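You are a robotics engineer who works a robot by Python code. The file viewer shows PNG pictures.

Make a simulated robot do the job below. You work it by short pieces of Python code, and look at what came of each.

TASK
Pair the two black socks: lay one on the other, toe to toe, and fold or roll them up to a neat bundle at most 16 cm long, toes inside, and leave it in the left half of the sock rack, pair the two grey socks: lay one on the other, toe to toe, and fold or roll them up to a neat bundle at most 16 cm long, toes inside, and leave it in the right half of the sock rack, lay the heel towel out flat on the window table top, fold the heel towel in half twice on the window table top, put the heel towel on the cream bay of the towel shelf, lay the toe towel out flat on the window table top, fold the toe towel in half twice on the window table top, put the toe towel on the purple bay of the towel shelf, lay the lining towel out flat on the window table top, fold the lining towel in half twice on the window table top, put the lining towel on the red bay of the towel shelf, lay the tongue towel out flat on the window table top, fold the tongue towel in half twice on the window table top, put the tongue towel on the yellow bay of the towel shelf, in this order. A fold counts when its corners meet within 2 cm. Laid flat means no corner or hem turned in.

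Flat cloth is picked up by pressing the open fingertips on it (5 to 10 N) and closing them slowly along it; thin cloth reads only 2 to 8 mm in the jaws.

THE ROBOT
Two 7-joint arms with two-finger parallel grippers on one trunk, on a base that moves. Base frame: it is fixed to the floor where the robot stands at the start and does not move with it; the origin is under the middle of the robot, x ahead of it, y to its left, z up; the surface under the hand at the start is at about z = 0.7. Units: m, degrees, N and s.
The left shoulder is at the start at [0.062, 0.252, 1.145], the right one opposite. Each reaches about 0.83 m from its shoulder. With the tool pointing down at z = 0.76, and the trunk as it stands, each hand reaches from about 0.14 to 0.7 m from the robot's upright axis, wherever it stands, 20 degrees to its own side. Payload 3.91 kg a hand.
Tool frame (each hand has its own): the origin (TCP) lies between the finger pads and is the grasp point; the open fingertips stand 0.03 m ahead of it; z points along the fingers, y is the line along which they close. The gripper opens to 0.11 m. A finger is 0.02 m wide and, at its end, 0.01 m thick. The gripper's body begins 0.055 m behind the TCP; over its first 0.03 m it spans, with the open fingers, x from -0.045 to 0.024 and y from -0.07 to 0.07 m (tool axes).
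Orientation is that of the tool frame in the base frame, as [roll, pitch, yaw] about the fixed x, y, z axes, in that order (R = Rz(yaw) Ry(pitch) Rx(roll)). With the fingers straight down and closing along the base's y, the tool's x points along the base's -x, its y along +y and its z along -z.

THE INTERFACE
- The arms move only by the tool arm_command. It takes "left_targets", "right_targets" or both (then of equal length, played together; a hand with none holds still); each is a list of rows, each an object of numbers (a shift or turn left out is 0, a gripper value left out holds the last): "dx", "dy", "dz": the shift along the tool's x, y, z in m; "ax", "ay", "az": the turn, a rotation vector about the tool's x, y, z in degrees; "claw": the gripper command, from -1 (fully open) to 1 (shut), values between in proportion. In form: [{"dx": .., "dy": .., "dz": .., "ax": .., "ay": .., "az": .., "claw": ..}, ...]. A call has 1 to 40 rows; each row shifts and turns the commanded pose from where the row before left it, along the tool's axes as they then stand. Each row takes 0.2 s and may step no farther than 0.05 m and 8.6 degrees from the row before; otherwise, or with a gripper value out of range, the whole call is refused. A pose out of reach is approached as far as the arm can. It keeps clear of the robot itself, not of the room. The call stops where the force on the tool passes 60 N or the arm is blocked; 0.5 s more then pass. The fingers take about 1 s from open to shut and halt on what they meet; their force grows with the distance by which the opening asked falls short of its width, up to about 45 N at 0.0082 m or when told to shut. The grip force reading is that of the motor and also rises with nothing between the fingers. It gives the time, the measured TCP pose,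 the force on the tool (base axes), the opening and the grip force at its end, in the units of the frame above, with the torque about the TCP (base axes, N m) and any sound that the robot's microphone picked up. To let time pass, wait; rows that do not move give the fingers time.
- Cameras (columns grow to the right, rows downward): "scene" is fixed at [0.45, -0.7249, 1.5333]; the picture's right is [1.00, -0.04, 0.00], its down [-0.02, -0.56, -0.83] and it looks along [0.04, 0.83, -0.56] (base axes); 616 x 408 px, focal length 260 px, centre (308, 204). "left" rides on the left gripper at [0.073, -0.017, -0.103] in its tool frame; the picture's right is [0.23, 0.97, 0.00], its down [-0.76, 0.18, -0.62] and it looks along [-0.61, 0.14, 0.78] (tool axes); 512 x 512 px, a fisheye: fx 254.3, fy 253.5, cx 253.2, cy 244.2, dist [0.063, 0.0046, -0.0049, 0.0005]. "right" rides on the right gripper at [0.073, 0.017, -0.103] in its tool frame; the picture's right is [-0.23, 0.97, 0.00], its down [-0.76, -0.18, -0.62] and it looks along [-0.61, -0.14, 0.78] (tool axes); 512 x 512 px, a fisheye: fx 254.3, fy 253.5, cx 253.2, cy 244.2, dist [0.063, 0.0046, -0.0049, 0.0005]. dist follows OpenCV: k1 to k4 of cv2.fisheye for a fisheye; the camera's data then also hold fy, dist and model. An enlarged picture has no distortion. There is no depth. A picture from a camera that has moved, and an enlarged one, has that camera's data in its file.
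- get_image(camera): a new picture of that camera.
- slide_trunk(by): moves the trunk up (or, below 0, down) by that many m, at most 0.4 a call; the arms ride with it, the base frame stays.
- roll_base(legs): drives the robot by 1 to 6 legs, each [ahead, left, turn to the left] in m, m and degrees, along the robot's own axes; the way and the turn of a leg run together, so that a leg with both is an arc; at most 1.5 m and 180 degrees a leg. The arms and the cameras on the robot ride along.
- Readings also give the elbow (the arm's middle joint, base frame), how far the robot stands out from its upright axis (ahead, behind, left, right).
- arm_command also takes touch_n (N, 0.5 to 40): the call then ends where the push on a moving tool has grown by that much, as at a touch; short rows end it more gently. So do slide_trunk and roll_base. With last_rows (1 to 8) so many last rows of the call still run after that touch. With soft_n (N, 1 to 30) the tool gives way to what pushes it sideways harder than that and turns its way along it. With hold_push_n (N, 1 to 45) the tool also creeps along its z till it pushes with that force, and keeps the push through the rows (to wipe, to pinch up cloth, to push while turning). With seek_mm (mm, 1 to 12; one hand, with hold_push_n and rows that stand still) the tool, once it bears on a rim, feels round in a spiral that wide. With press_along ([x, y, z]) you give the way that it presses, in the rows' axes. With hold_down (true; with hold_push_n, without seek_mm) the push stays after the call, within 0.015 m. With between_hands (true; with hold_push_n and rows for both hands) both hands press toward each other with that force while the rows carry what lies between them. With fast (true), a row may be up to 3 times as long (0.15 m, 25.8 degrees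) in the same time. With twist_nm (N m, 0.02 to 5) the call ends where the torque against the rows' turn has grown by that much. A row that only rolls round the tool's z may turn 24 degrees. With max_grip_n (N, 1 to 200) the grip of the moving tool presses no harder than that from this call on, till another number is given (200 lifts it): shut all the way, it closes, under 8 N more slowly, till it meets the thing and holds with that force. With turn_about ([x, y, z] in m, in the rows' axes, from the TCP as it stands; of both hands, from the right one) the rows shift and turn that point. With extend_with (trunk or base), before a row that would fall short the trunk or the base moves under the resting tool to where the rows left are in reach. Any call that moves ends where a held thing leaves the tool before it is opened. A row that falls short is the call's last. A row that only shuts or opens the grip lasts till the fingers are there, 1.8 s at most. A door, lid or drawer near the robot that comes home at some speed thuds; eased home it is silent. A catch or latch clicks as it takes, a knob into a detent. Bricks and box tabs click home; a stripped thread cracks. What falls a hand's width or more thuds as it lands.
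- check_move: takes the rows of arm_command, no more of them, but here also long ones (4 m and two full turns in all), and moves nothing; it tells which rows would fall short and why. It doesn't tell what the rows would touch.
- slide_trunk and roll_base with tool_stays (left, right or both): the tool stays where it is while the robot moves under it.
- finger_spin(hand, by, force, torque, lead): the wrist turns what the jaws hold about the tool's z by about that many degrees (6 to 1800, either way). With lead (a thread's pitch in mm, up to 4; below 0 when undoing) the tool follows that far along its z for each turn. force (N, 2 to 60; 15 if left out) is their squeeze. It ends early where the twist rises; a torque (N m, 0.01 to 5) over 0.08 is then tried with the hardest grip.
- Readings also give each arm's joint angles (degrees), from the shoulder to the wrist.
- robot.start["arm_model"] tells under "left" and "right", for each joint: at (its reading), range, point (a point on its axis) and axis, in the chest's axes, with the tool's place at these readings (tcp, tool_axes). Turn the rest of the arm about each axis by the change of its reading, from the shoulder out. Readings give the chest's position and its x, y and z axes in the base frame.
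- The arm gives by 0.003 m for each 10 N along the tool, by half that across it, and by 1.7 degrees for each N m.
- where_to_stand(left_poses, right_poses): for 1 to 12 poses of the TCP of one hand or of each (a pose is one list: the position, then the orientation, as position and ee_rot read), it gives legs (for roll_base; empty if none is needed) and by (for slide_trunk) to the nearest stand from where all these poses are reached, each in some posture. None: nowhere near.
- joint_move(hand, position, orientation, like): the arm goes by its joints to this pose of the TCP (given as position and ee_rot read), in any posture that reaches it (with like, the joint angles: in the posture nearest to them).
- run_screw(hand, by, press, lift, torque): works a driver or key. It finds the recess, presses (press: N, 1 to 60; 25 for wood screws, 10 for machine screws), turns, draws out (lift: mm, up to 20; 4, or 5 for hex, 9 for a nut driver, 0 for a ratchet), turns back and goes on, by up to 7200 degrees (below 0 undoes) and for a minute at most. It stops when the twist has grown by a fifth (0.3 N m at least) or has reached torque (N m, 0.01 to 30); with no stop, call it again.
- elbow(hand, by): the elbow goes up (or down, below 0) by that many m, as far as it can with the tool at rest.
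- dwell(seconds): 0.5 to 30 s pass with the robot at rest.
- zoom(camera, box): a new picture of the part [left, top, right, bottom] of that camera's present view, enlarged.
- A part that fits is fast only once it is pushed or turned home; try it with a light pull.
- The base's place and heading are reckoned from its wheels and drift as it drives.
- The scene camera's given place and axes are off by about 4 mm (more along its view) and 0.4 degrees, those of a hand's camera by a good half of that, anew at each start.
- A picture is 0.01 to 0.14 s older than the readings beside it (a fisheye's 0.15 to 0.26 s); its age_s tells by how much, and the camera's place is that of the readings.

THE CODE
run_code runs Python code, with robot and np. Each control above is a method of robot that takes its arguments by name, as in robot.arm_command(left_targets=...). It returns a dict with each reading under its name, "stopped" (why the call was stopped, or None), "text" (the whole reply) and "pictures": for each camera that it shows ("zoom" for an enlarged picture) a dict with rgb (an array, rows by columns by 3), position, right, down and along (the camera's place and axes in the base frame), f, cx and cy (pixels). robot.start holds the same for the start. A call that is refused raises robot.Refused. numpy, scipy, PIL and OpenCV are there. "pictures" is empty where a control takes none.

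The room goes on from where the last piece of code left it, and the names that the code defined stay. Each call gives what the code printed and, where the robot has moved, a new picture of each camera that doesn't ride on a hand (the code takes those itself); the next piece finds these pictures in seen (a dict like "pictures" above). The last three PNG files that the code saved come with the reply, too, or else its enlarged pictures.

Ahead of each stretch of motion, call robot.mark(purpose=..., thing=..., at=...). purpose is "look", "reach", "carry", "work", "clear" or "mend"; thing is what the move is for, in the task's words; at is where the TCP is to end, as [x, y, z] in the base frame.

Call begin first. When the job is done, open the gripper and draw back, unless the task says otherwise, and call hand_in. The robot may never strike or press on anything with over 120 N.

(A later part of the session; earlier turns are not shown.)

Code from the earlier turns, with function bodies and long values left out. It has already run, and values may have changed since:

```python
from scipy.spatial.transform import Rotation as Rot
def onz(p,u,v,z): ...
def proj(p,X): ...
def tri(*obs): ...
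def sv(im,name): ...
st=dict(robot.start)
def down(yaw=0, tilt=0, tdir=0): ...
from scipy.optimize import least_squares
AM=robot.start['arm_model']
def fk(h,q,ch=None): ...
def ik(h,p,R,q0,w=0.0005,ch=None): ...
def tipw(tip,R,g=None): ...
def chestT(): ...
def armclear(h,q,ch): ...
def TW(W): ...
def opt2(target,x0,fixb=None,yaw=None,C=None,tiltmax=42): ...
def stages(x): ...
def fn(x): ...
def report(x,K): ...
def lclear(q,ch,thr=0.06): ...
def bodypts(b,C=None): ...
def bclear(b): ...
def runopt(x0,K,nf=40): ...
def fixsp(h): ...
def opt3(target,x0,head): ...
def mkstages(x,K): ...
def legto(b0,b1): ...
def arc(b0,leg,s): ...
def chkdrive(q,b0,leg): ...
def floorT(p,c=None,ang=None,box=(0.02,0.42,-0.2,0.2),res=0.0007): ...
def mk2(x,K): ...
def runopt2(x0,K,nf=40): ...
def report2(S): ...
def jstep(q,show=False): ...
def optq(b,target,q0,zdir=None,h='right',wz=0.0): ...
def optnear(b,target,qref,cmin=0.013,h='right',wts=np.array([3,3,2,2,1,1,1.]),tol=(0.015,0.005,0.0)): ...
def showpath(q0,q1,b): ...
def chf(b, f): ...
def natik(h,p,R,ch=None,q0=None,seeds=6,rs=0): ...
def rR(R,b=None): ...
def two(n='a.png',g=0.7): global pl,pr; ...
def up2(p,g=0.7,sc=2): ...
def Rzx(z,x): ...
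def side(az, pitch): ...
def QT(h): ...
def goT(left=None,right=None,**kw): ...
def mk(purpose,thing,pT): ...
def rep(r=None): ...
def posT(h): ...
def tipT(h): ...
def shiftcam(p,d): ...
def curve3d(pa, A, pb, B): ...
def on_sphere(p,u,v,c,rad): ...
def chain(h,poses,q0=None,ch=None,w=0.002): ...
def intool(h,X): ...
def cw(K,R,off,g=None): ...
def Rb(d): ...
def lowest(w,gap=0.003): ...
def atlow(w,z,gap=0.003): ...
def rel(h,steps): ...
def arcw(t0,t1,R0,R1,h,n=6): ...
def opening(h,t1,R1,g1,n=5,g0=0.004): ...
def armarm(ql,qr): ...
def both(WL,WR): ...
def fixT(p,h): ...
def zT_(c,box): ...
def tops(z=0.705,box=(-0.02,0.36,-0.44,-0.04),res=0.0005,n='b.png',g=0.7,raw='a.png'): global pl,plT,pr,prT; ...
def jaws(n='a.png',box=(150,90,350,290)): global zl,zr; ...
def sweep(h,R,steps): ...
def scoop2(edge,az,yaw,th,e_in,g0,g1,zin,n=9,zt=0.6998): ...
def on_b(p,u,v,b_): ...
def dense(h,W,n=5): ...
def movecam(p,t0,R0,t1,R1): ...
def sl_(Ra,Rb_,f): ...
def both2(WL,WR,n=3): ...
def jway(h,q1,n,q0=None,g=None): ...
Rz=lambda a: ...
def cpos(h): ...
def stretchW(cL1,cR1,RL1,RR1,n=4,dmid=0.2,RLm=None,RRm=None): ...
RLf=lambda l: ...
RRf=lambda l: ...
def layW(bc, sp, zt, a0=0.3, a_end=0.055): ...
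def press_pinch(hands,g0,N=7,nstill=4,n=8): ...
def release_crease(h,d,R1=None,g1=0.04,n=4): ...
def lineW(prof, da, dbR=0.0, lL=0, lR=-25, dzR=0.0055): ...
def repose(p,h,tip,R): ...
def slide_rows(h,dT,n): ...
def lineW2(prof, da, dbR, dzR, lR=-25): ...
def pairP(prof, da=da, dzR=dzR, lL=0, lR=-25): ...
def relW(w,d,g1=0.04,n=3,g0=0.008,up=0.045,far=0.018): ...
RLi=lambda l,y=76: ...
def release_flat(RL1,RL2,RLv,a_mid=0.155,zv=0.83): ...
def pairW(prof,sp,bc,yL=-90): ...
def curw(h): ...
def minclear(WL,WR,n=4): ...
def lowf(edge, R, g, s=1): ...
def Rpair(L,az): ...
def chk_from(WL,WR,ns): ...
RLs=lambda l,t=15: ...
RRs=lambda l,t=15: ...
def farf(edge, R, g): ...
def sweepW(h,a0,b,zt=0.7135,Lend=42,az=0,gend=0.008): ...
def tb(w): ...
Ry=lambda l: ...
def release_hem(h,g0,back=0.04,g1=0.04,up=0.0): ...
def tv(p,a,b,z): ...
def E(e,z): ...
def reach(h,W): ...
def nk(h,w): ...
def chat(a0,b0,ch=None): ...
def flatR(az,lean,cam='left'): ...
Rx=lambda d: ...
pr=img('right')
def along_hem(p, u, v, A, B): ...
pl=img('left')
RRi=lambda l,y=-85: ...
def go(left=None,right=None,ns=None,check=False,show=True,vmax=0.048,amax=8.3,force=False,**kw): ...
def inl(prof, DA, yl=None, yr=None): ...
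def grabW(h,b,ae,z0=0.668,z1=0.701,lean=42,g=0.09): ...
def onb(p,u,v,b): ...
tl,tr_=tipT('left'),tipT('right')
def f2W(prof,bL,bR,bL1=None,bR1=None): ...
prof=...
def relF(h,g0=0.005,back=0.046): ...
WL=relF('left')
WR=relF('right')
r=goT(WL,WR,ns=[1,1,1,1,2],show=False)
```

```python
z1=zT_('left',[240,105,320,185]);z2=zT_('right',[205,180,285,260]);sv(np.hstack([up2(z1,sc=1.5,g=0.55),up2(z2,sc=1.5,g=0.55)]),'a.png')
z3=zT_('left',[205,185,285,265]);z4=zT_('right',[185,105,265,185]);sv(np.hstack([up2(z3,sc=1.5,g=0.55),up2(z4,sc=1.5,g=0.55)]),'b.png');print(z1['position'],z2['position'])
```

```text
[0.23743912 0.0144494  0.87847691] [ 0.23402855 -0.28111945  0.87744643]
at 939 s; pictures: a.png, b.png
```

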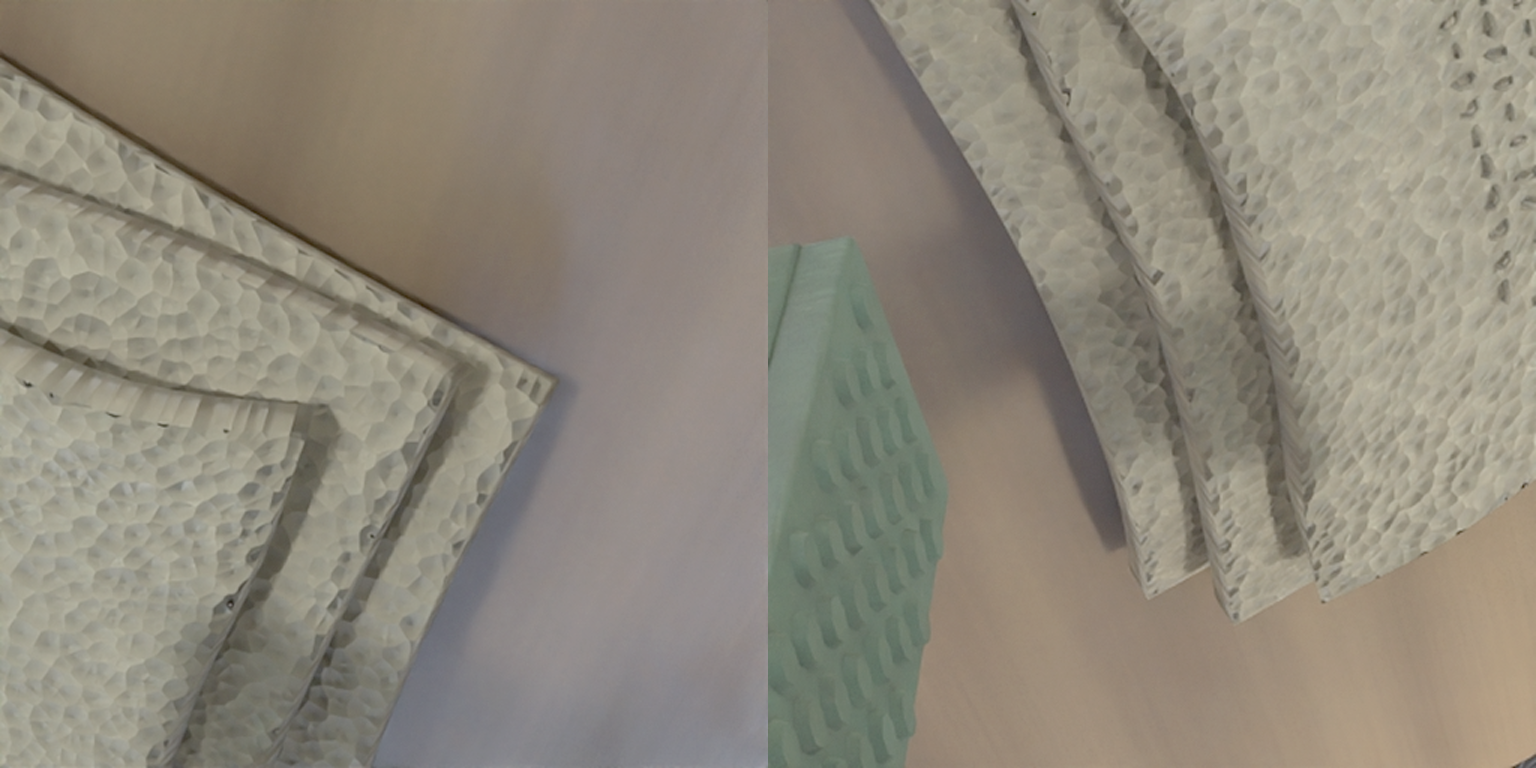

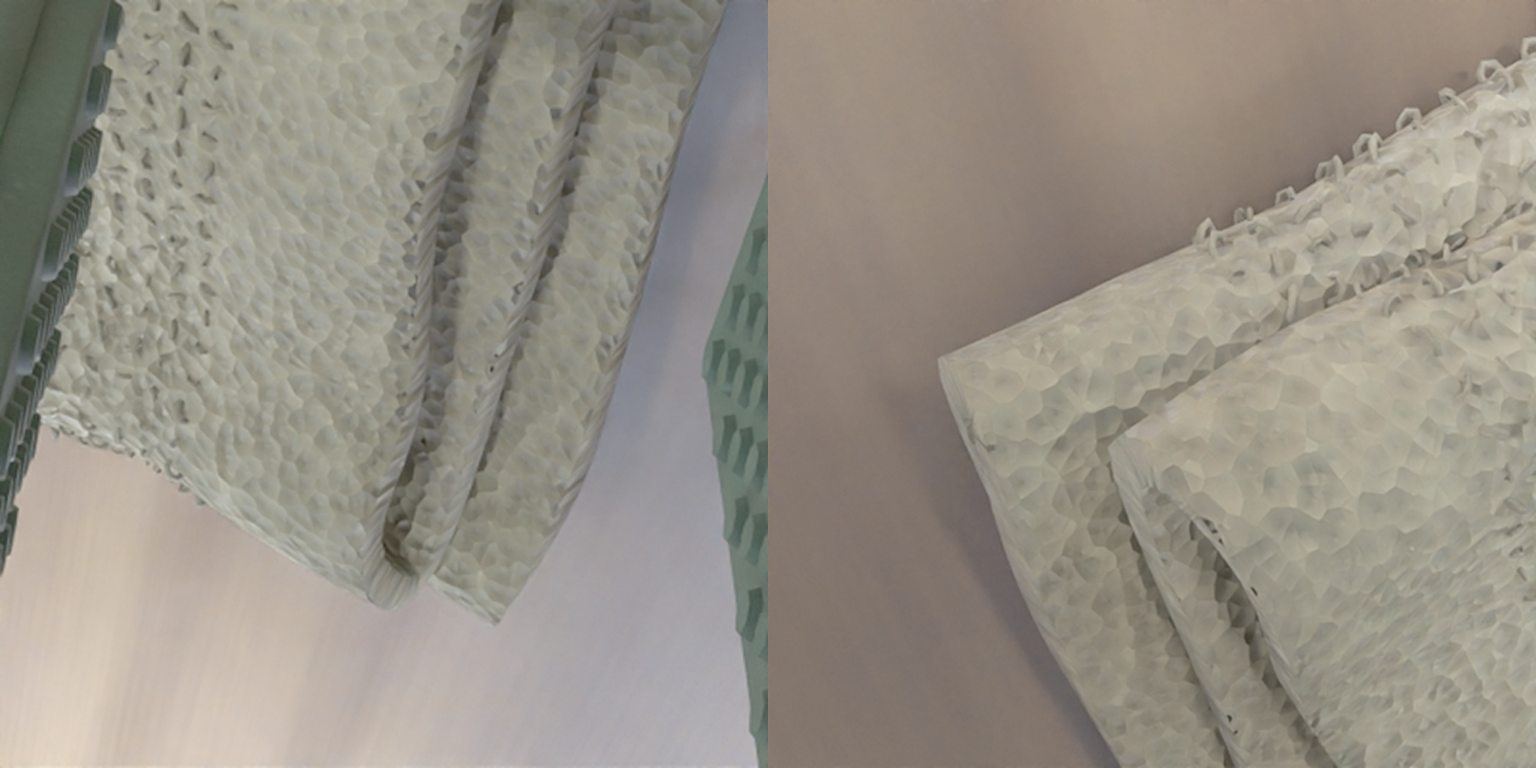

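```python
cs={}
for n,(u1,v1),(u2,v2) in[('L2',(552,381),(1147,598)),('L3',(455,371),(1238,620)),('L4',(315,418),(1322,601))]:
    cs[n],e=tri((z1,u1/1.5,v1/1.5),(z2,(u2-768)/1.5,v2/1.5));print(n,cs[n],e)
for a_,b_ in[('L2','L3'),('L3','L4'),('L2','L4')]: print(a_,b_,np.linalg.norm(cs[a_]-cs[b_]).round(4),np.linalg.norm((cs[a_]-cs[b_])[:2]).round(4))
print('crease low',tri((z3,498/1.5,620/1.5),(z4,(942-768)/1.5,360/1.5)),'crease up',tri((z3,392/1.5,603/1.5),(z4,(1122-768)/1.5,445/1.5)))
```

```text
L2 [ 0.2161 -0.0729  0.709 ] [0.0, 0.0]
L3 [ 0.2089 -0.0716  0.7167] [0.0005, 0.0005]
L4 [ 0.2006 -0.0766  0.7237] [0.0004, 0.0004]
L2 L3 0.0106 0.0073
L3 L4 0.012 0.0097
L2 L4 0.0217 0.0159
crease low (array([ 0.2174, -0.2021,  0.7165]), [0.0007, 0.0007]) crease up (array([ 0.2076, -0.1948,  0.7266]), [0.0011, 0.0011])
at 939 s; pictures: none, as the robot has not moved
```

```python
RF=flatR(-65,70);print(RF.as_matrix().round(2));sF=1 if RF.apply([0,1,0])[2]<0 else -1
dF=np.array([np.cos(np.radians(-65)),np.sin(np.radians(-65)),0]);eF=np.array([0.178,0.013,0.70])
WL=[tipw((0.195,-0.04,0.79),sl_(QT('left'),RF,0.25),0.06),tipw((0.17,0.03,0.78),sl_(QT('left'),RF,0.55)),tipw((0.145,0.08,0.745),sl_(QT('left'),RF,0.85)),lowf(eF-dF*0.07+[0,0,-0.018],RF,0.06,sF)]
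WR=[tipw((0.19,-0.17,0.77),RRs(-13,10),0.05),tipw((0.165,-0.15,0.762),RRs(-4,4)),tipw((0.155,-0.14,0.742),down(90)),tipw((0.155,-0.14,0.7135),down(90))]
both2(WL+[WL[-1]]*2+[lowf(eF,RF,0.06,sF)],WR+[tipw((0.155,-0.024,0.7135),down(90)),tipw((0.155,-0.03,0.76),down(90)),tipw((0.155,-0.13,0.79),down(90))],n=1);goT(WL,WR,ns=[3,3,3,3],check=True)
```

```text
[[ 0.91  0.14  0.4 ]
 [ 0.42 -0.31 -0.85]
 [-0.    0.94 -0.34]]
0.0 0.0 (0.089, 'body', 'body') [ 97  41 -88 106  86 -65 -40] (0.116, 'fore/shelf') [ 97  21 -88  89  87 -80 -23] (0.093, 'finger/top')
0.0 0.0 (0.142, 'body', 'body') [ 88  64 -91 122  69 -38 -61] (0.105, 'finger/top') [ 98  18 -92  98  75 -81 -10] (0.09, 'finger/top')
0.0 0.0 (0.195, 'finger', 'body') [  97   72 -122  115   38   10  -64] (0.113, 'finger/top') [ 97  14 -96  98  69 -82  -4] (0.071, 'finger/top')
0.0 0.0 (0.19, 'finger', 'body') [  83   64 -114  101   40   29  -80] (0.089, 'finger/top') [ 94  13 -98  95  66 -80  -6] (0.042, 'finger/top')
0.0 0.0 (0.088, 'body', 'body') [  83   64 -114  101   40   29  -80] (0.089, 'finger/top') [ 93  -7 -96  75  68 -81  -6] (0.043, 'finger/top')
0.0 0.0 (0.11, 'body', 'body') [  83   64 -114  101   40   29  -80] (0.089, 'finger/top') [ 97  -5 -94  81  70 -85  -4] (0.089, 'finger/top')
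0.0 0.0 (0.148, 'body', 'body') [  82   58 -107  104   46   18  -84] (0.035, 'finger/top') [100  13 -92 100  72 -88  -3] (0.119, 'finger/top')
[4, 4, 4, 3] every row is in reach
at 939 s; pictures: scene
```

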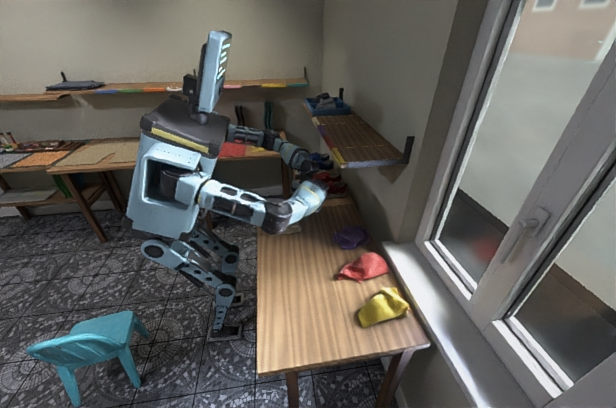

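```python
WR3=[tipw((0.20,-0.175,0.772),RRs(-17,12),0.05),tipw((0.18,-0.162,0.768),RRs(-9,8)),tipw((0.162,-0.147,0.76),RRs(-3,3)),tipw((0.155,-0.14,0.744),down(90))]
mk('reach','heel towel',WR3[-1][0])
r=goT(WL,WR3,ns=[4,4,4,3],show=False);rep(r)
two('a.png');plT=fixT(pl,'left');prT=fixT(pr,'right')
u,v=proj(plT,[0.2,-0.075,0.71]);print(u,v);z1=zT_('left',[int(u)-35,int(v)-35,int(u)+35,int(v)+35]);sv(up2(z1,sc=2,g=0.55),'b.png');print(z1['position'])
```

```text
t 944.5 stop None
  left tip [0.154 0.066 0.712] gap 0.06 F [-0.3, -0.5, -0.1] q [12.9, 24.0, 2.9, 101.6, 92.8, -62.8, -172.4] (0.09, 'finger/top')
  right tip [ 0.155 -0.14   0.745] gap 0.0504 F [0.7, -0.9, 0.1] q [98.2, 14.0, -97.0, 98.4, 69.7, -81.4, -3.8] (0.074, 'finger/top')
289.26581930514243 163.80038314057145
[0.16376065 0.21433762 0.7449915 ]
at 944 s; pictures: scene, a.png, b.png
```

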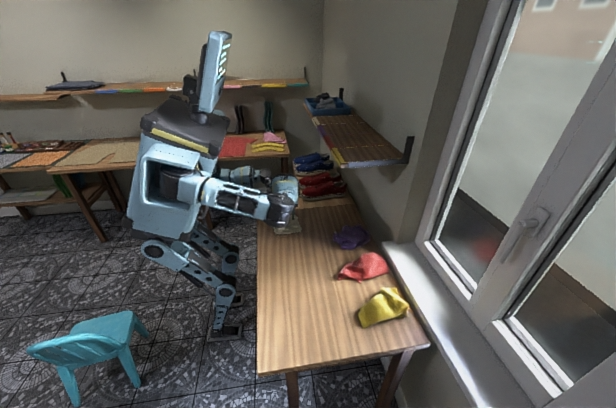

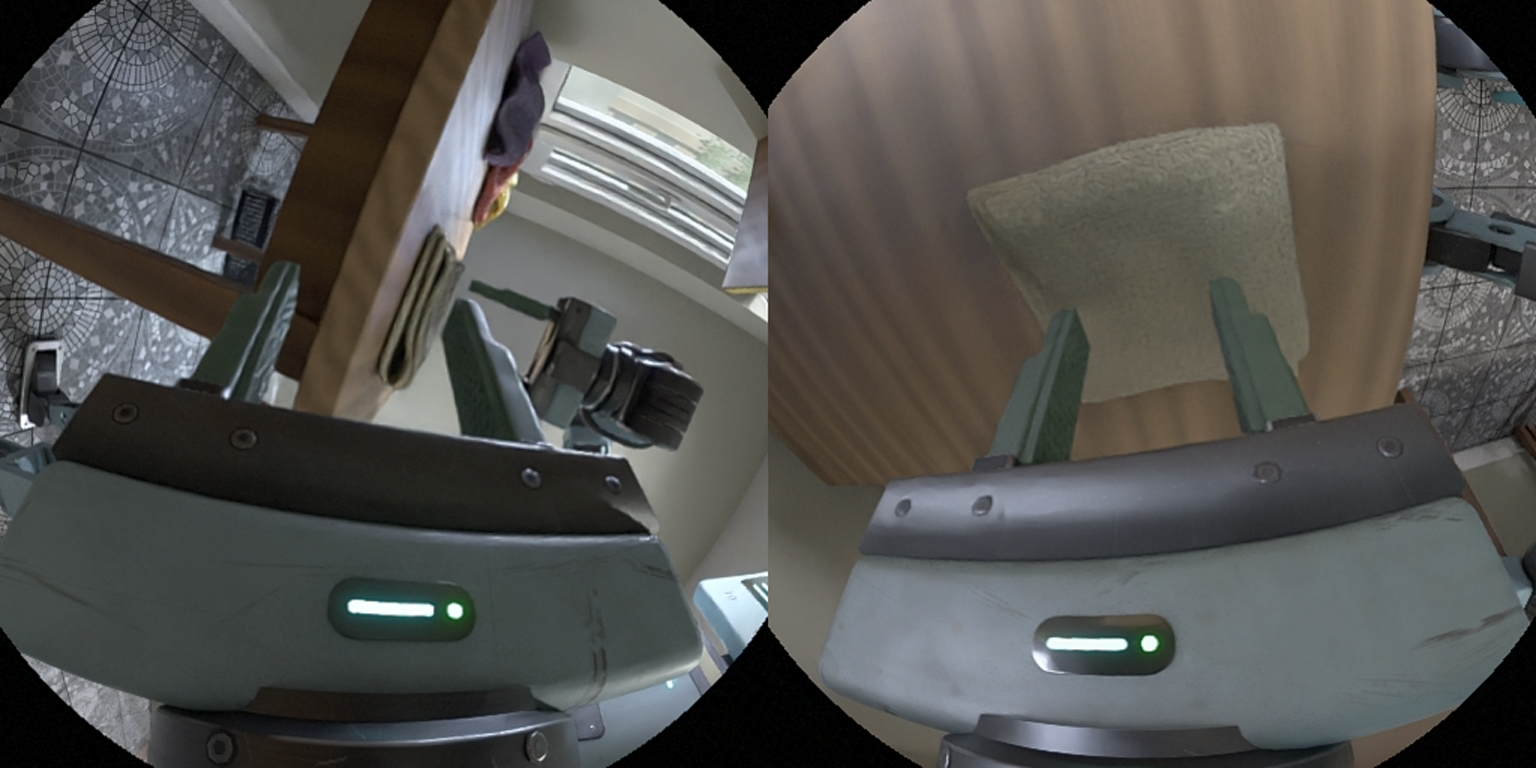

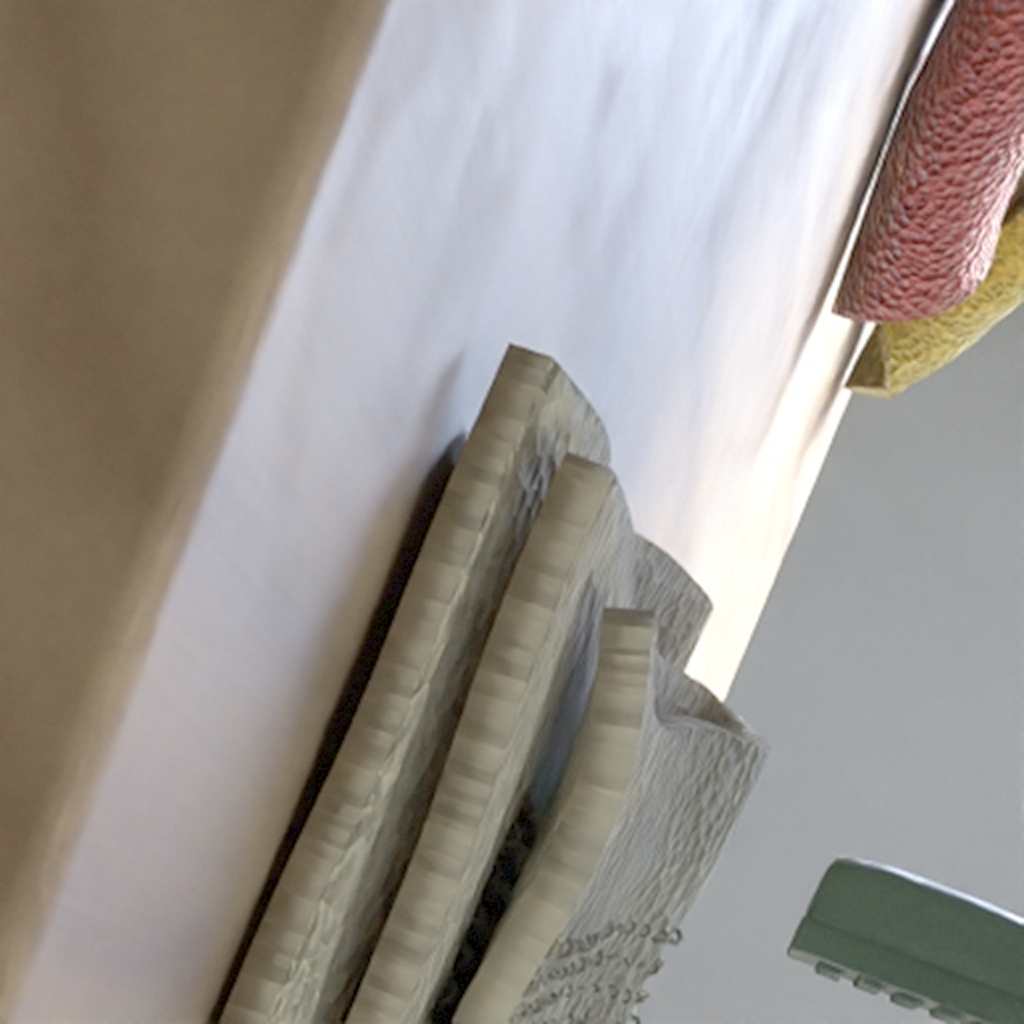

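```python
u,v=proj(plT,[0.2,-0.078,0.705]);z1=zT_('left',[int(u)-22,int(v)-22,int(u)+22,int(v)+22]);a_=up2(z1,sc=1.5,g=0.35)
u,v=proj(plT,[0.10,-0.075,0.712]);z2=zT_('left',[int(u)-30,int(v)-30,int(u)+30,int(v)+30]);sv(np.hstack([a_,up2(z2,sc=1.5,g=0.4)]),'b.png')
```

```text
at 944 s; pictures: b.png
```

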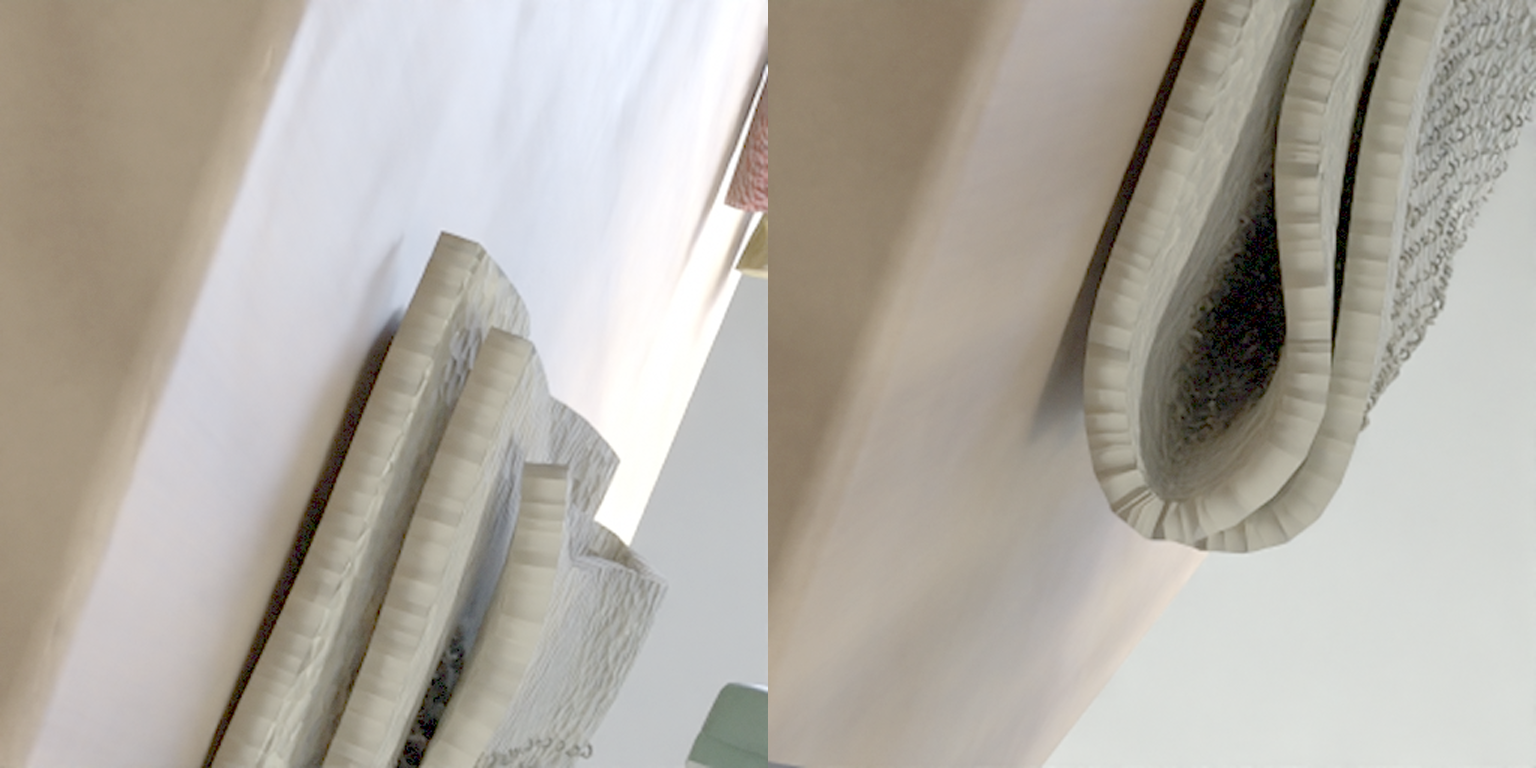

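```python
for n,(u,v),b in[('L2lo',(442,233),-0.073),('L2hi',(478,243),-0.073),('L3lo',(493,327),-0.072),('L3hi',(530,342),-0.072),('L4lo',(525,465),-0.0766),('L4hi',(567,465),-0.0766),('refl',(402,240),-0.073),('dark',(398,312),-0.08)]:
    print(n,onb(z1,u/1.5,v/1.5,b).round(4),onz(z1,u/1.5,v/1.5,0.7005).round(3))
print('edge',onb(z1,250/1.5,160/1.5,0.005).round(4),onz(z1,250/1.5,160/1.5,0.7005).round(4))
```

```text
L2lo [ 0.2156 -0.073   0.7054] [ 0.222 -0.109  0.7  ]
L2hi [ 0.2158 -0.073   0.709 ] [ 0.228 -0.141  0.7  ]
L3lo [ 0.2091 -0.072   0.7133] [ 0.227 -0.188  0.7  ]
L3hi [ 0.2089 -0.072   0.7171] [ 0.236 -0.243  0.7  ]
L4lo [ 0.1989 -0.0766  0.7206] [ 0.228 -0.316  0.7  ]
L4hi [ 0.2002 -0.0766  0.7243] [ 0.242 -0.412  0.7  ]
refl [ 0.2138 -0.073   0.7021] [ 0.216 -0.084  0.7  ]
dark [ 0.2087 -0.08    0.7032] [ 0.212 -0.099  0.7  ]
edge [0.2019 0.005  0.7017] [ 0.203  -0.0009  0.7005]
at 944 s; pictures: none, as the robot has not moved
```

```python
RF2=flatR(-62,86)
wl=tipw((0.148,0.078,0.69),RF2)
goT([wl],None,ns=[4],check=True)
print(natik('left',wl[0],wl[1],ch=chestT(),q0=st['left_joint angles'],seeds=4), wl[0]+RF2.apply([0.073,-0.017,-0.103]))
mk('work','heel towel',tipw((0.155,-0.024,0.7135),down(90))[0])
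r=goT([tipw((0.151,0.072,0.70),sl_(QT('left'),RF2,0.5)),wl],[tipw((0.155,-0.14,0.722),down(90)),tipw((0.155,-0.14,0.7135),down(90))],ns=[2,3],show=False);rep(r)
two('a.png');plT=fixT(pl,'left')
u,v=proj(plT,[0.2,-0.078,0.705]);z1=zT_('left',[int(u)-25,int(v)-25,int(u)+25,int(v)+25]);sv(up2(z1,sc=2,g=0.4),'b.png');print(z1['position'])
```

```text
[4] left hand would fall short: row 1, 2, 3, 4 (row 1: joint 7 at its end (1 is at the shoulder); short by 0.008 m and 4.0 degrees; another posture of the arm reaches the last pose; with extend_with the robot looks for a place from which the rows are in reach)
[(0.036, 0.0, array([ 19.,  44., -28.,  85., -26.,  48., -38.])), (0.036, 0.0, array([ 19.,  44., -28.,  85., -26.,  48., -38.])), (0.037, 0.002, array([ 16.,  38., -19.,  85., -38.,  51., -31.])), (4.928, 4.924, array([  14.,    8.,   18.,   96.,   90.,  -77., -172.]))] [0.14961083 0.23046445 0.68231902]
Traceback (most recent call last):
  File "code492", line 6, in <module>
    r=goT([tipw((0.151,0.072,0.70),sl_(QT('left'),RF2,0.5)),wl],[tipw((0.155,-0.14,0.722),down(90)),tipw((0.155,-0.14,0.7135),down(90))],ns=[2,3],show=False);rep(r)
  File "code191", line 8, in goT
    def goT(left=None,right=None,**kw): return go(left=TW(left) if left else None,right=TW(right) if right else None,**kw)
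                                               ~~^^^^^^^^^^^^^^^^^^^^^^^^^^^^^^^^^^^^^^^^^^^^^^^^^^^^^^^^^^^^^^^^^^^^^^^^^
  File "code462", line 17, in go
    if 'every row is in reach' not in t and not force: raise RuntimeError(t)
                                                       ^^^^^^^^^^^^^^^^^^^^^
RuntimeError: left hand would fall short: row 1, 2, 3, 4, 5 (row 1: joint 7 at its end (1 is at the shoulder); short by 0.01 m and 4.0 degrees; another posture of the arm reaches the last pose; with extend_with the robot looks for a place from which the rows are in reach)
at 944 s; pictures: scene
```

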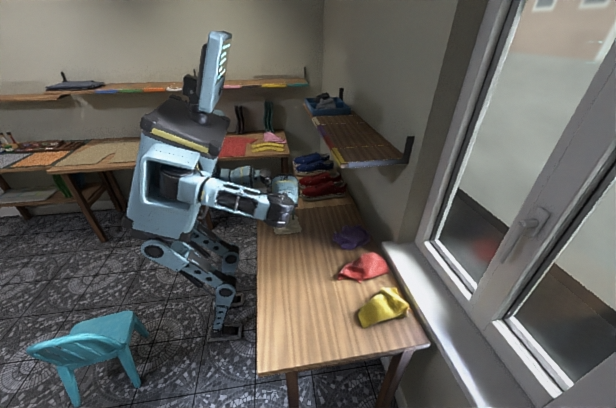

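```python
for az,l,z in[(-65,70,0.665),(-58,70,0.665),(-52,70,0.665),(-52,76,0.675),(-45,70,0.665)]:
    R=flatR(az,l);wl=tipw((0.146,0.08,z),R);print(az,l,z,(wl[0]+R.apply([0.073,-0.017,-0.103])).round(3),ik('left',wl[0],R,st['left_joint angles'],ch=chestT()));goT([wl],None,ns=[4],check=True)
```

```text
-65 70 0.665 [0.157 0.229 0.695] (array([  12.6,   23.8,    2. ,   97. ,   90. ,  -62. , -172. ]), 2.227)
[4] left hand would fall short: row 1, 2, 3, 4 (row 1: joint 7 at its end (1 is at the shoulder); short by 0.009 m and 0.0 degrees; another posture of the arm reaches the last pose; with extend_with the robot looks for a place from which the rows are in reach)
-58 70 0.665 [0.139 0.23  0.695] (array([   8.9,   22.6,    2.4,   99.4,   90. ,  -54.7, -172. ]), 1.574)
[4] left hand would fall short: row 1, 2, 3, 4 (row 1: joint 7 at its end (1 is at the shoulder); short by 0.009 m and 1.0 degrees; another posture of the arm reaches the last pose; with extend_with the robot looks for a place from which the rows are in reach)
-52 70 0.665 [0.123 0.228 0.695] (array([   5.9,   21.6,    2.1,  101.3,   90. ,  -48. , -172. ]), 1.062)
[4] left hand would fall short: row 1, 2, 3, 4 (row 1: joint 7 at its end (1 is at the shoulder); short by 0.007 m and 2.0 degrees; another posture of the arm reaches the last pose; with extend_with the robot looks for a place from which the rows are in reach)
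-52 76 0.675 [0.122 0.23  0.691] (array([   5.9,   16.8,    6.8,  102. ,   90. ,  -53.2, -172. ]), 2.444)
[4] left hand would fall short: row 1, 2, 3, 4 (row 1: joint 7 at its end (1 is at the shoulder); short by 0.01 m and 3.0 degrees; another posture of the arm reaches the last pose; with extend_with the robot looks for a place from which the rows are in reach)
-45 70 0.665 [0.105 0.224 0.695] (array([   2.9,   20.3,    1.2,  103.3,   90. ,  -39.7, -172. ]), 0.517)
[4] left hand would fall short: row 2, 3, 4 (row 2: joint 7 at its end (1 is at the shoulder); short by 0.012 m and 5.0 degrees; another posture of the arm reaches the last pose; with extend_with the robot looks for a place from which the rows are in reach)
at 944 s; pictures: scene
```

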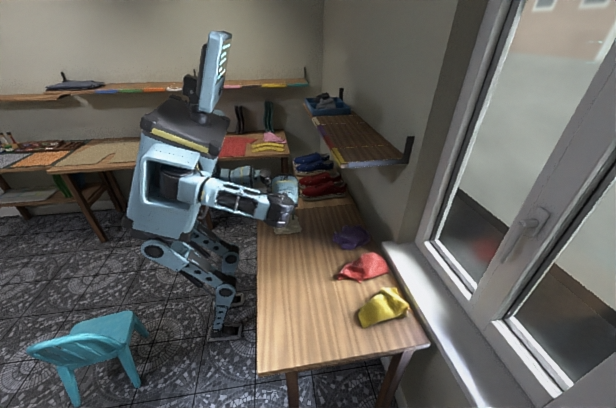

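```python
def fam(h,w,ch,q3s=range(-140,60,20)):
    rg=np.array(AM[h]['range']);out=[]
    for q3 in q3s:
        for s in([20,30,0,100,90,-60,-150],[20,30,0,100,-60,60,-20],[60,60,0,100,30,20,-80],[60,40,0,100,0,-40,-80]):
            def f(x):
                q=np.insert(x,2,q3);a,b,_=fk(h,q,ch);return np.concatenate([(a-w[0])*100,(b*w[1].inv()).as_rotvec()*20])
            lo=np.delete(rg[:,0],2);hi=np.delete(rg[:,1],2)
            o=least_squares(f,np.clip(np.delete(np.array(s,float),2),lo+1,hi-1),bounds=(lo,hi),max_nfev=60)
            q=np.insert(o.x,2,q3).round()
            if np.linalg.norm(o.fun)<0.02 and not any(np.abs(q-x).max()<3 for x in out): out.append(q);print('  ',q.astype(int),armclear(h,q,ch)[:2])
    return out
ch=chestT()
print('pick');_=fam('left',lowf(eF,RF,0.03,sF),ch)
print('shelf');_=fam('left',tipw((0.345,0.245,1.127),flatR(20,78)),ch)
```

```text
pick
   [ 103   48 -140  101   75   36 -102] (0.035, 'finger/top')
   [ 103   48 -140  101 -105  -36   78] (0.035, 'finger/top')
   [  89   55 -120  101   59   25  -93] (0.035, 'finger/top')
   [  75   58 -100  101   36   18  -76] (0.036, 'finger/top')
   [ 60  58 -80 101   2  15 -48] (0.037, 'finger/top')
   [ 45  55 -60 101 -35  18 -17] (0.035, 'finger/top')
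   [ 32  48 -40 101 -62  27   3] (0.034, 'finger/top')
   [  22   35  -20  101   99  -42 -168] (0.033, 'finger/top')
   [ 22  35 -20 101 -81  42  12] (0.033, 'finger/top')
   [  18   15    0  101   82  -64 -168] (0.031, 'finger/top')
   [ 18  15   0 101 -98  64  12] (0.031, 'finger/top')
   [  22   -6   20  101 -114   87    5] (0.036, 'finger/top')
shelf
   [ 166   60 -140  126 -157   72 -166] (0.028, 'finger/shelf')
   [ 166   60 -140  126   23  -72   14] (0.028, 'finger/shelf')
   [ 150   66 -120  126   21  -76    4] (0.028, 'finger/shelf')
   [ 133   69 -100  126   20  -79   -3] (0.03, 'finger/shelf')
   [116  69 -80 126  18 -81  -9] (0.029, 'finger/shelf')
   [ 98  66 -60 126  16 -83 -17] (0.029, 'finger/shelf')
   [ 82  60 -40 126  13 -85 -26] (0.028, 'finger/shelf')
   [ 69  46 -20 126   6 -88 -43] (0.028, 'finger/shelf')
   [ 64  19   0 126  -6 -88 -73] (0.028, 'finger/shelf')
   [  69  -14   20  126  -18  -81 -108] (0.028, 'finger/shelf')
   [-14 120  40 126  23 -72  14] (0.028, 'finger/shelf')
at 944 s; pictures: none, as the robot has not moved
```

```python
for ro in(25,-25):
    R=RF*Rot.from_euler('z',ro,degrees=True);wl=tipw((0.15,0.078,0.70),R);print(ro,(wl[0]+R.apply([0.073,-0.017,-0.103])).round(3),ik('left',wl[0],R,st['left_joint angles'],ch=chestT()));goT([wl],None,ns=[4],check=True)
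```

```text
25 [0.166 0.217 0.76 ] (array([  18.9,   54.3,  -28.6,  111.3,   90. ,  -25.2, -172. ]), 4.95)
[4] left hand would fall short: row 1, 2, 3, 4 (row 1: joint 7 at its end (1 is at the shoulder); short by 0.004 m and 6.0 degrees; another posture of the arm reaches the last pose; with extend_with the robot looks for a place from which the rows are in reach)
-25 [0.144 0.231 0.702] (array([  12.3,   24.7,    3.4,   98.8,   95.2,  -63.1, -151.1]), 0.0)
[4] every row is in reach
at 944 s; pictures: scene
```

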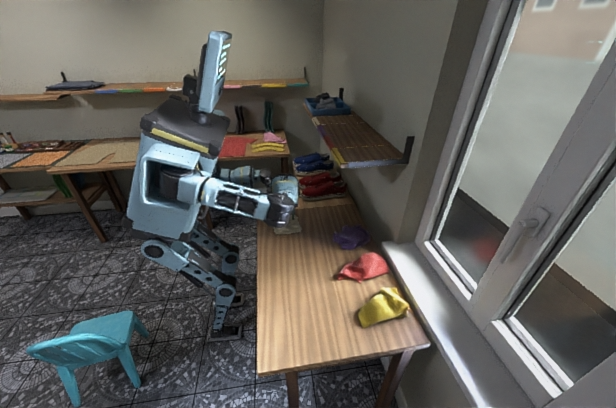

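```python
Rl=flatR(-65,88)*Rot.from_euler('z',-75,degrees=True);wl=tipw((0.165,0.082,0.695),Rl);print((wl[0]+Rl.apply([0.073,-0.017,-0.103])).round(3))
R0=QT('left')
WL=[tipw((0.155,0.074,0.706),RF*Rot.from_euler('z',-20,degrees=True)),tipw((0.158,0.078,0.70),flatR(-65,75)*Rot.from_euler('z',-42,degrees=True)),wl,wl,wl]
WR=[tipw((0.155,-0.14,0.722),down(90)),tipw((0.155,-0.14,0.7135),down(90)),tipw((0.155,-0.024,0.7135),down(90)),tipw((0.155,-0.024,0.728),down(90)),tipw((0.155,-0.06,0.775),down(90,8,90))]
minclear(WL,WR);goT(WL,WR,ns=[3,3,9,2,3],check=True)
```

```text
[0.11  0.206 0.625]
armarm (0.126, 'finger', 'finger', 11) L (0.091, 'finger/top', 0) R (0.042, 'finger/top', 7) err 0
[3, 3, 9, 2, 3] every row is in reach
at 944 s; pictures: scene
```

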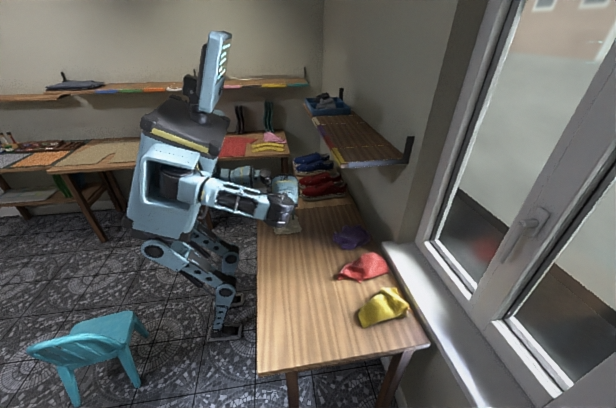

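```python
mk('work','heel towel',WR[2][0])
r=goT(WL[:2],WR[:2],ns=[3,3],show=False);rep(r);Fz=st['right_force'][2]
if Fz<9:
    r=goT(WL[2:],WR[2:],ns=[9,2,3],show=False);rep(r)
tops(0.712,(0.0,0.30,-0.2,0.12),0.00042)
u,v=proj(plT,[0.19,0.035,0.70]);z1=zT_('left',[int(u)-45,int(v)-45,int(u)+45,int(v)+45]);sv(up2(z1,sc=2,g=0.5),'c.png');print(z1['position'])
```

```text
t 946.1 stop None
  left tip [0.158 0.079 0.7  ] gap 0.06 F [-0.6, 0.6, 0.6] q [14.2, 23.1, 3.9, 93.8, 100.9, -64.7, -140.1] (0.096, 'finger/top')
  right tip [ 0.155 -0.139  0.716] gap 0.0504 F [0.1, -1.2, 4.5] q [95.6, 13.3, -98.5, 95.5, 67.1, -79.1, -4.9] (0.045, 'finger/top')
t 950.0 stop None
  left tip [0.163 0.081 0.691] gap 0.06 F [0.0, -0.6, 0.1] q [18.5, 20.0, 4.2, 79.3, 114.6, -72.3, -122.9] (0.095, 'finger/top')
  right tip [ 0.153 -0.061  0.772] gap 0.0504 F [-0.4, -0.3, -0.2] q [97.4, 6.1, -92.3, 93.2, 70.6, -79.2, -3.4] (0.101, 'finger/top')
[0.10893574 0.20778179 0.62400241]
at 950 s; pictures: scene, b.png, a.png, c.png
```

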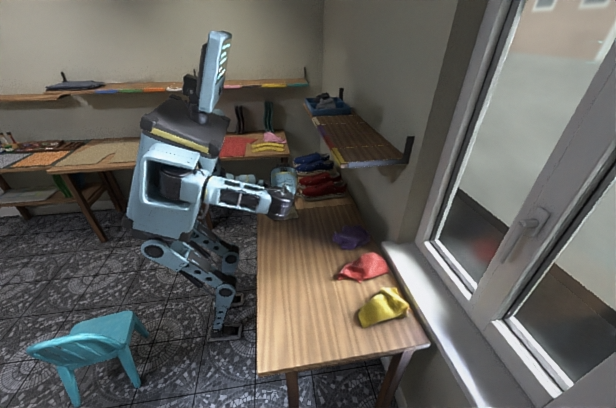

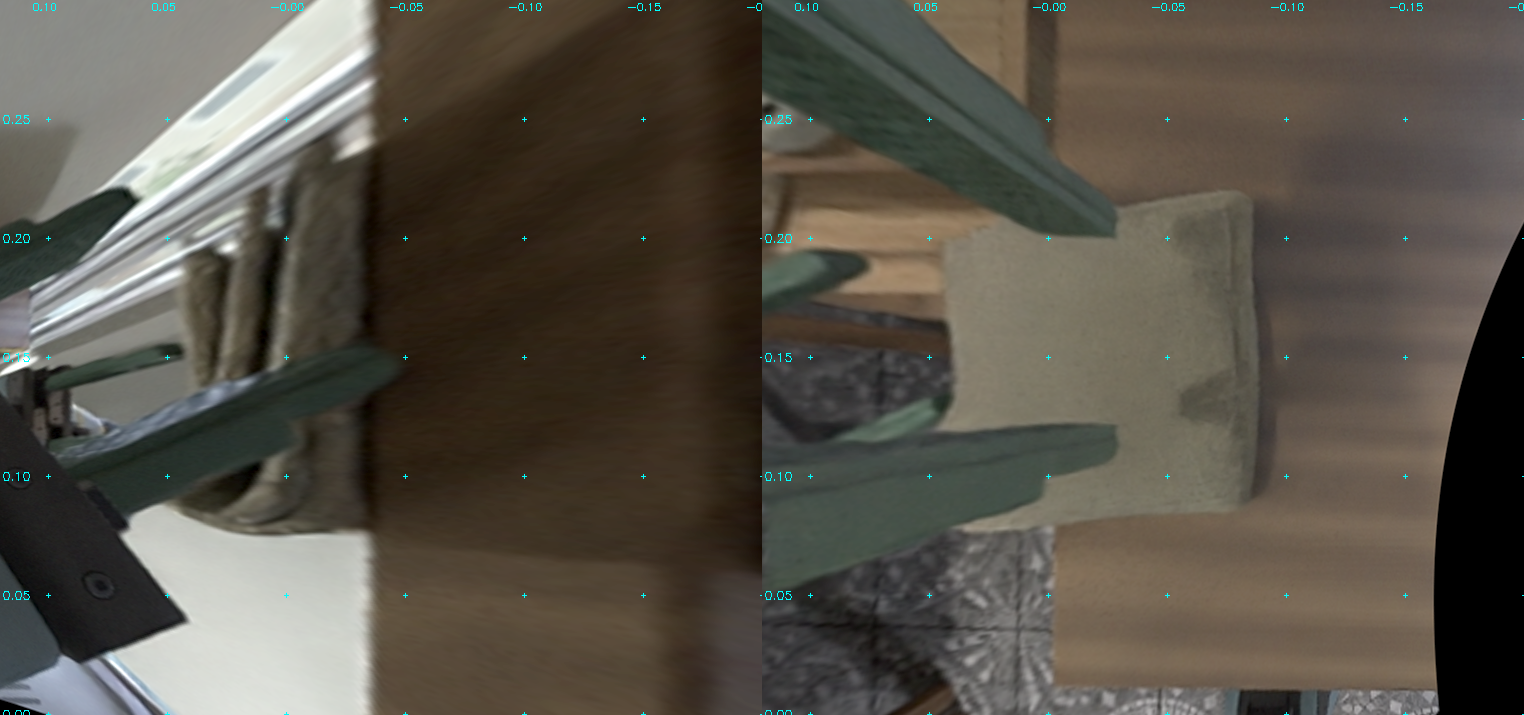

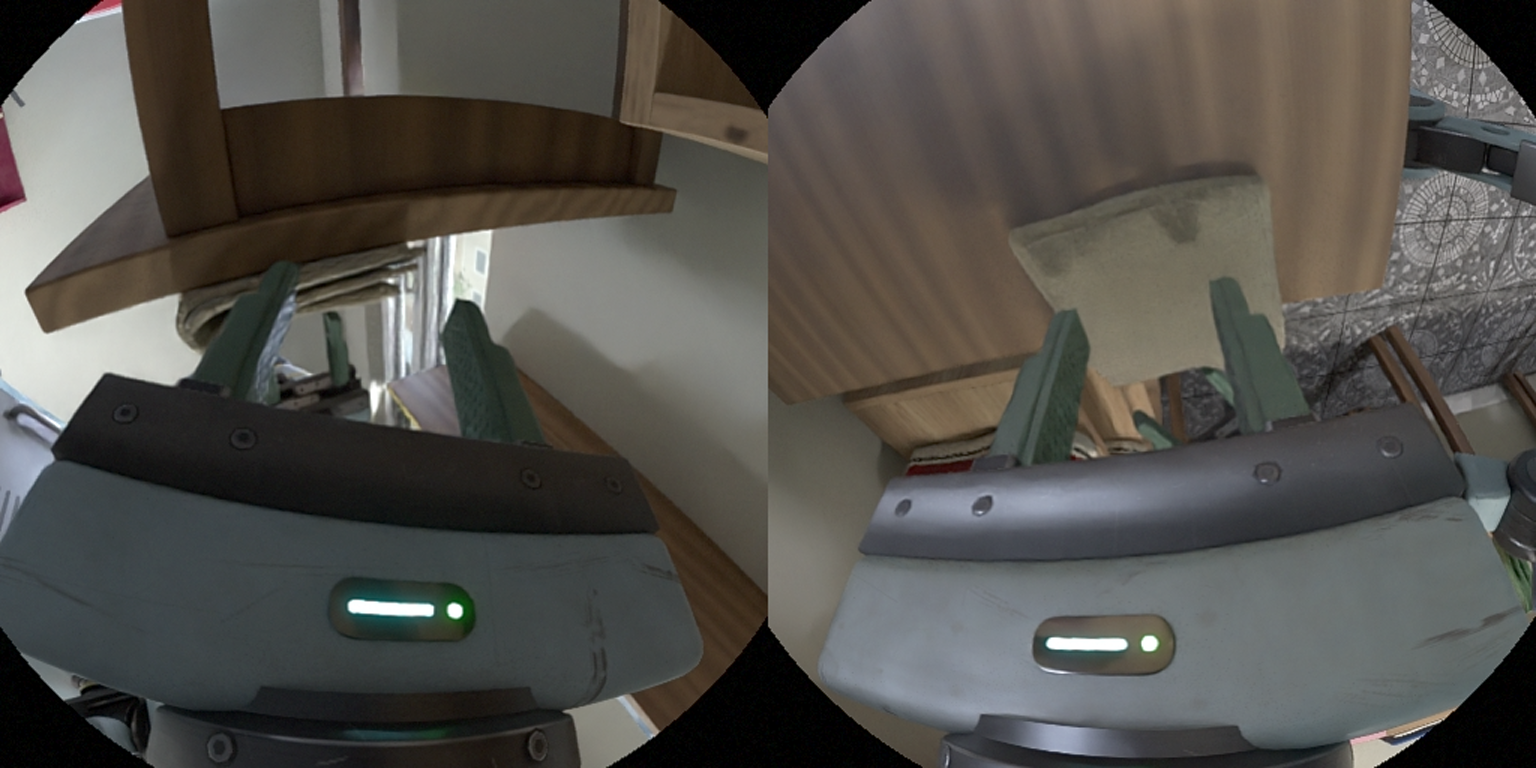

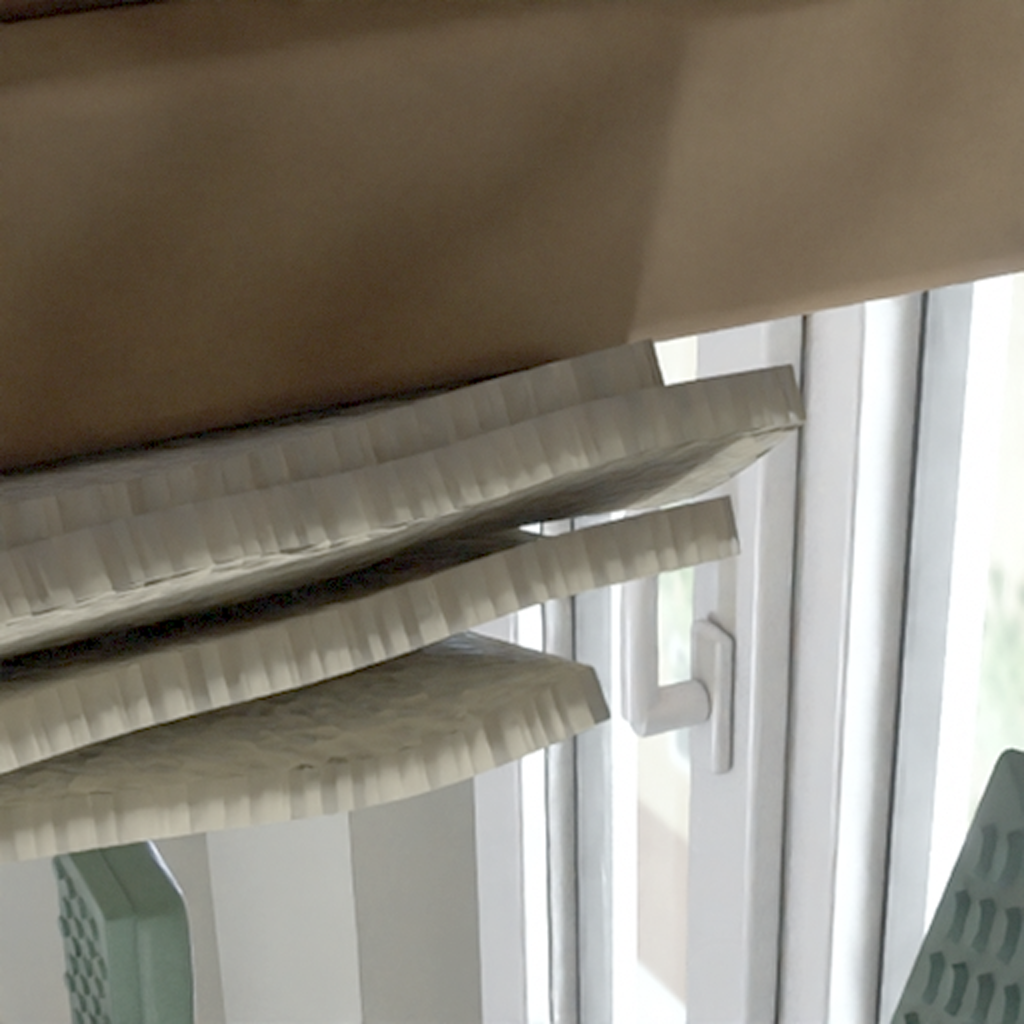

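```python
zA=z1
Rm=flatR(-65,72)*Rot.from_euler('z',-22,degrees=True);wl=tipw((0.16,0.078,0.692),Rm)
mk('reach','heel towel',wl[0])
r=goT([wl],[tipw((0.15,-0.085,0.785),down(90,10,90))],ns=[7],show=False);rep(r)
two('a.png');plT=fixT(pl,'left');prT=fixT(pr,'right')
u,v=proj(plT,[0.19,0.035,0.70]);zB=zT_('left',[int(u)-45,int(v)-45,int(u)+45,int(v)+45]);sv(up2(zB,sc=2,g=0.5),'c.png');print(zB['position'])
```

```text
t 951.9 stop None
  left tip [0.16  0.079 0.692] gap 0.06 F [0.1, -0.8, 0.3] q [14.7, 22.1, 4.7, 94.1, 96.2, -65.6, -157.5] (0.1, 'finger/top')
  right tip [ 0.151 -0.084  0.786] gap 0.0504 F [-0.7, -0.6, 0.4] q [97.7, 11.6, -90.7, 99.7, 70.7, -78.8, -2.6] (0.115, 'finger/top')
[0.15504053 0.23236654 0.69428525]
at 952 s; pictures: scene, a.png, c.png
```

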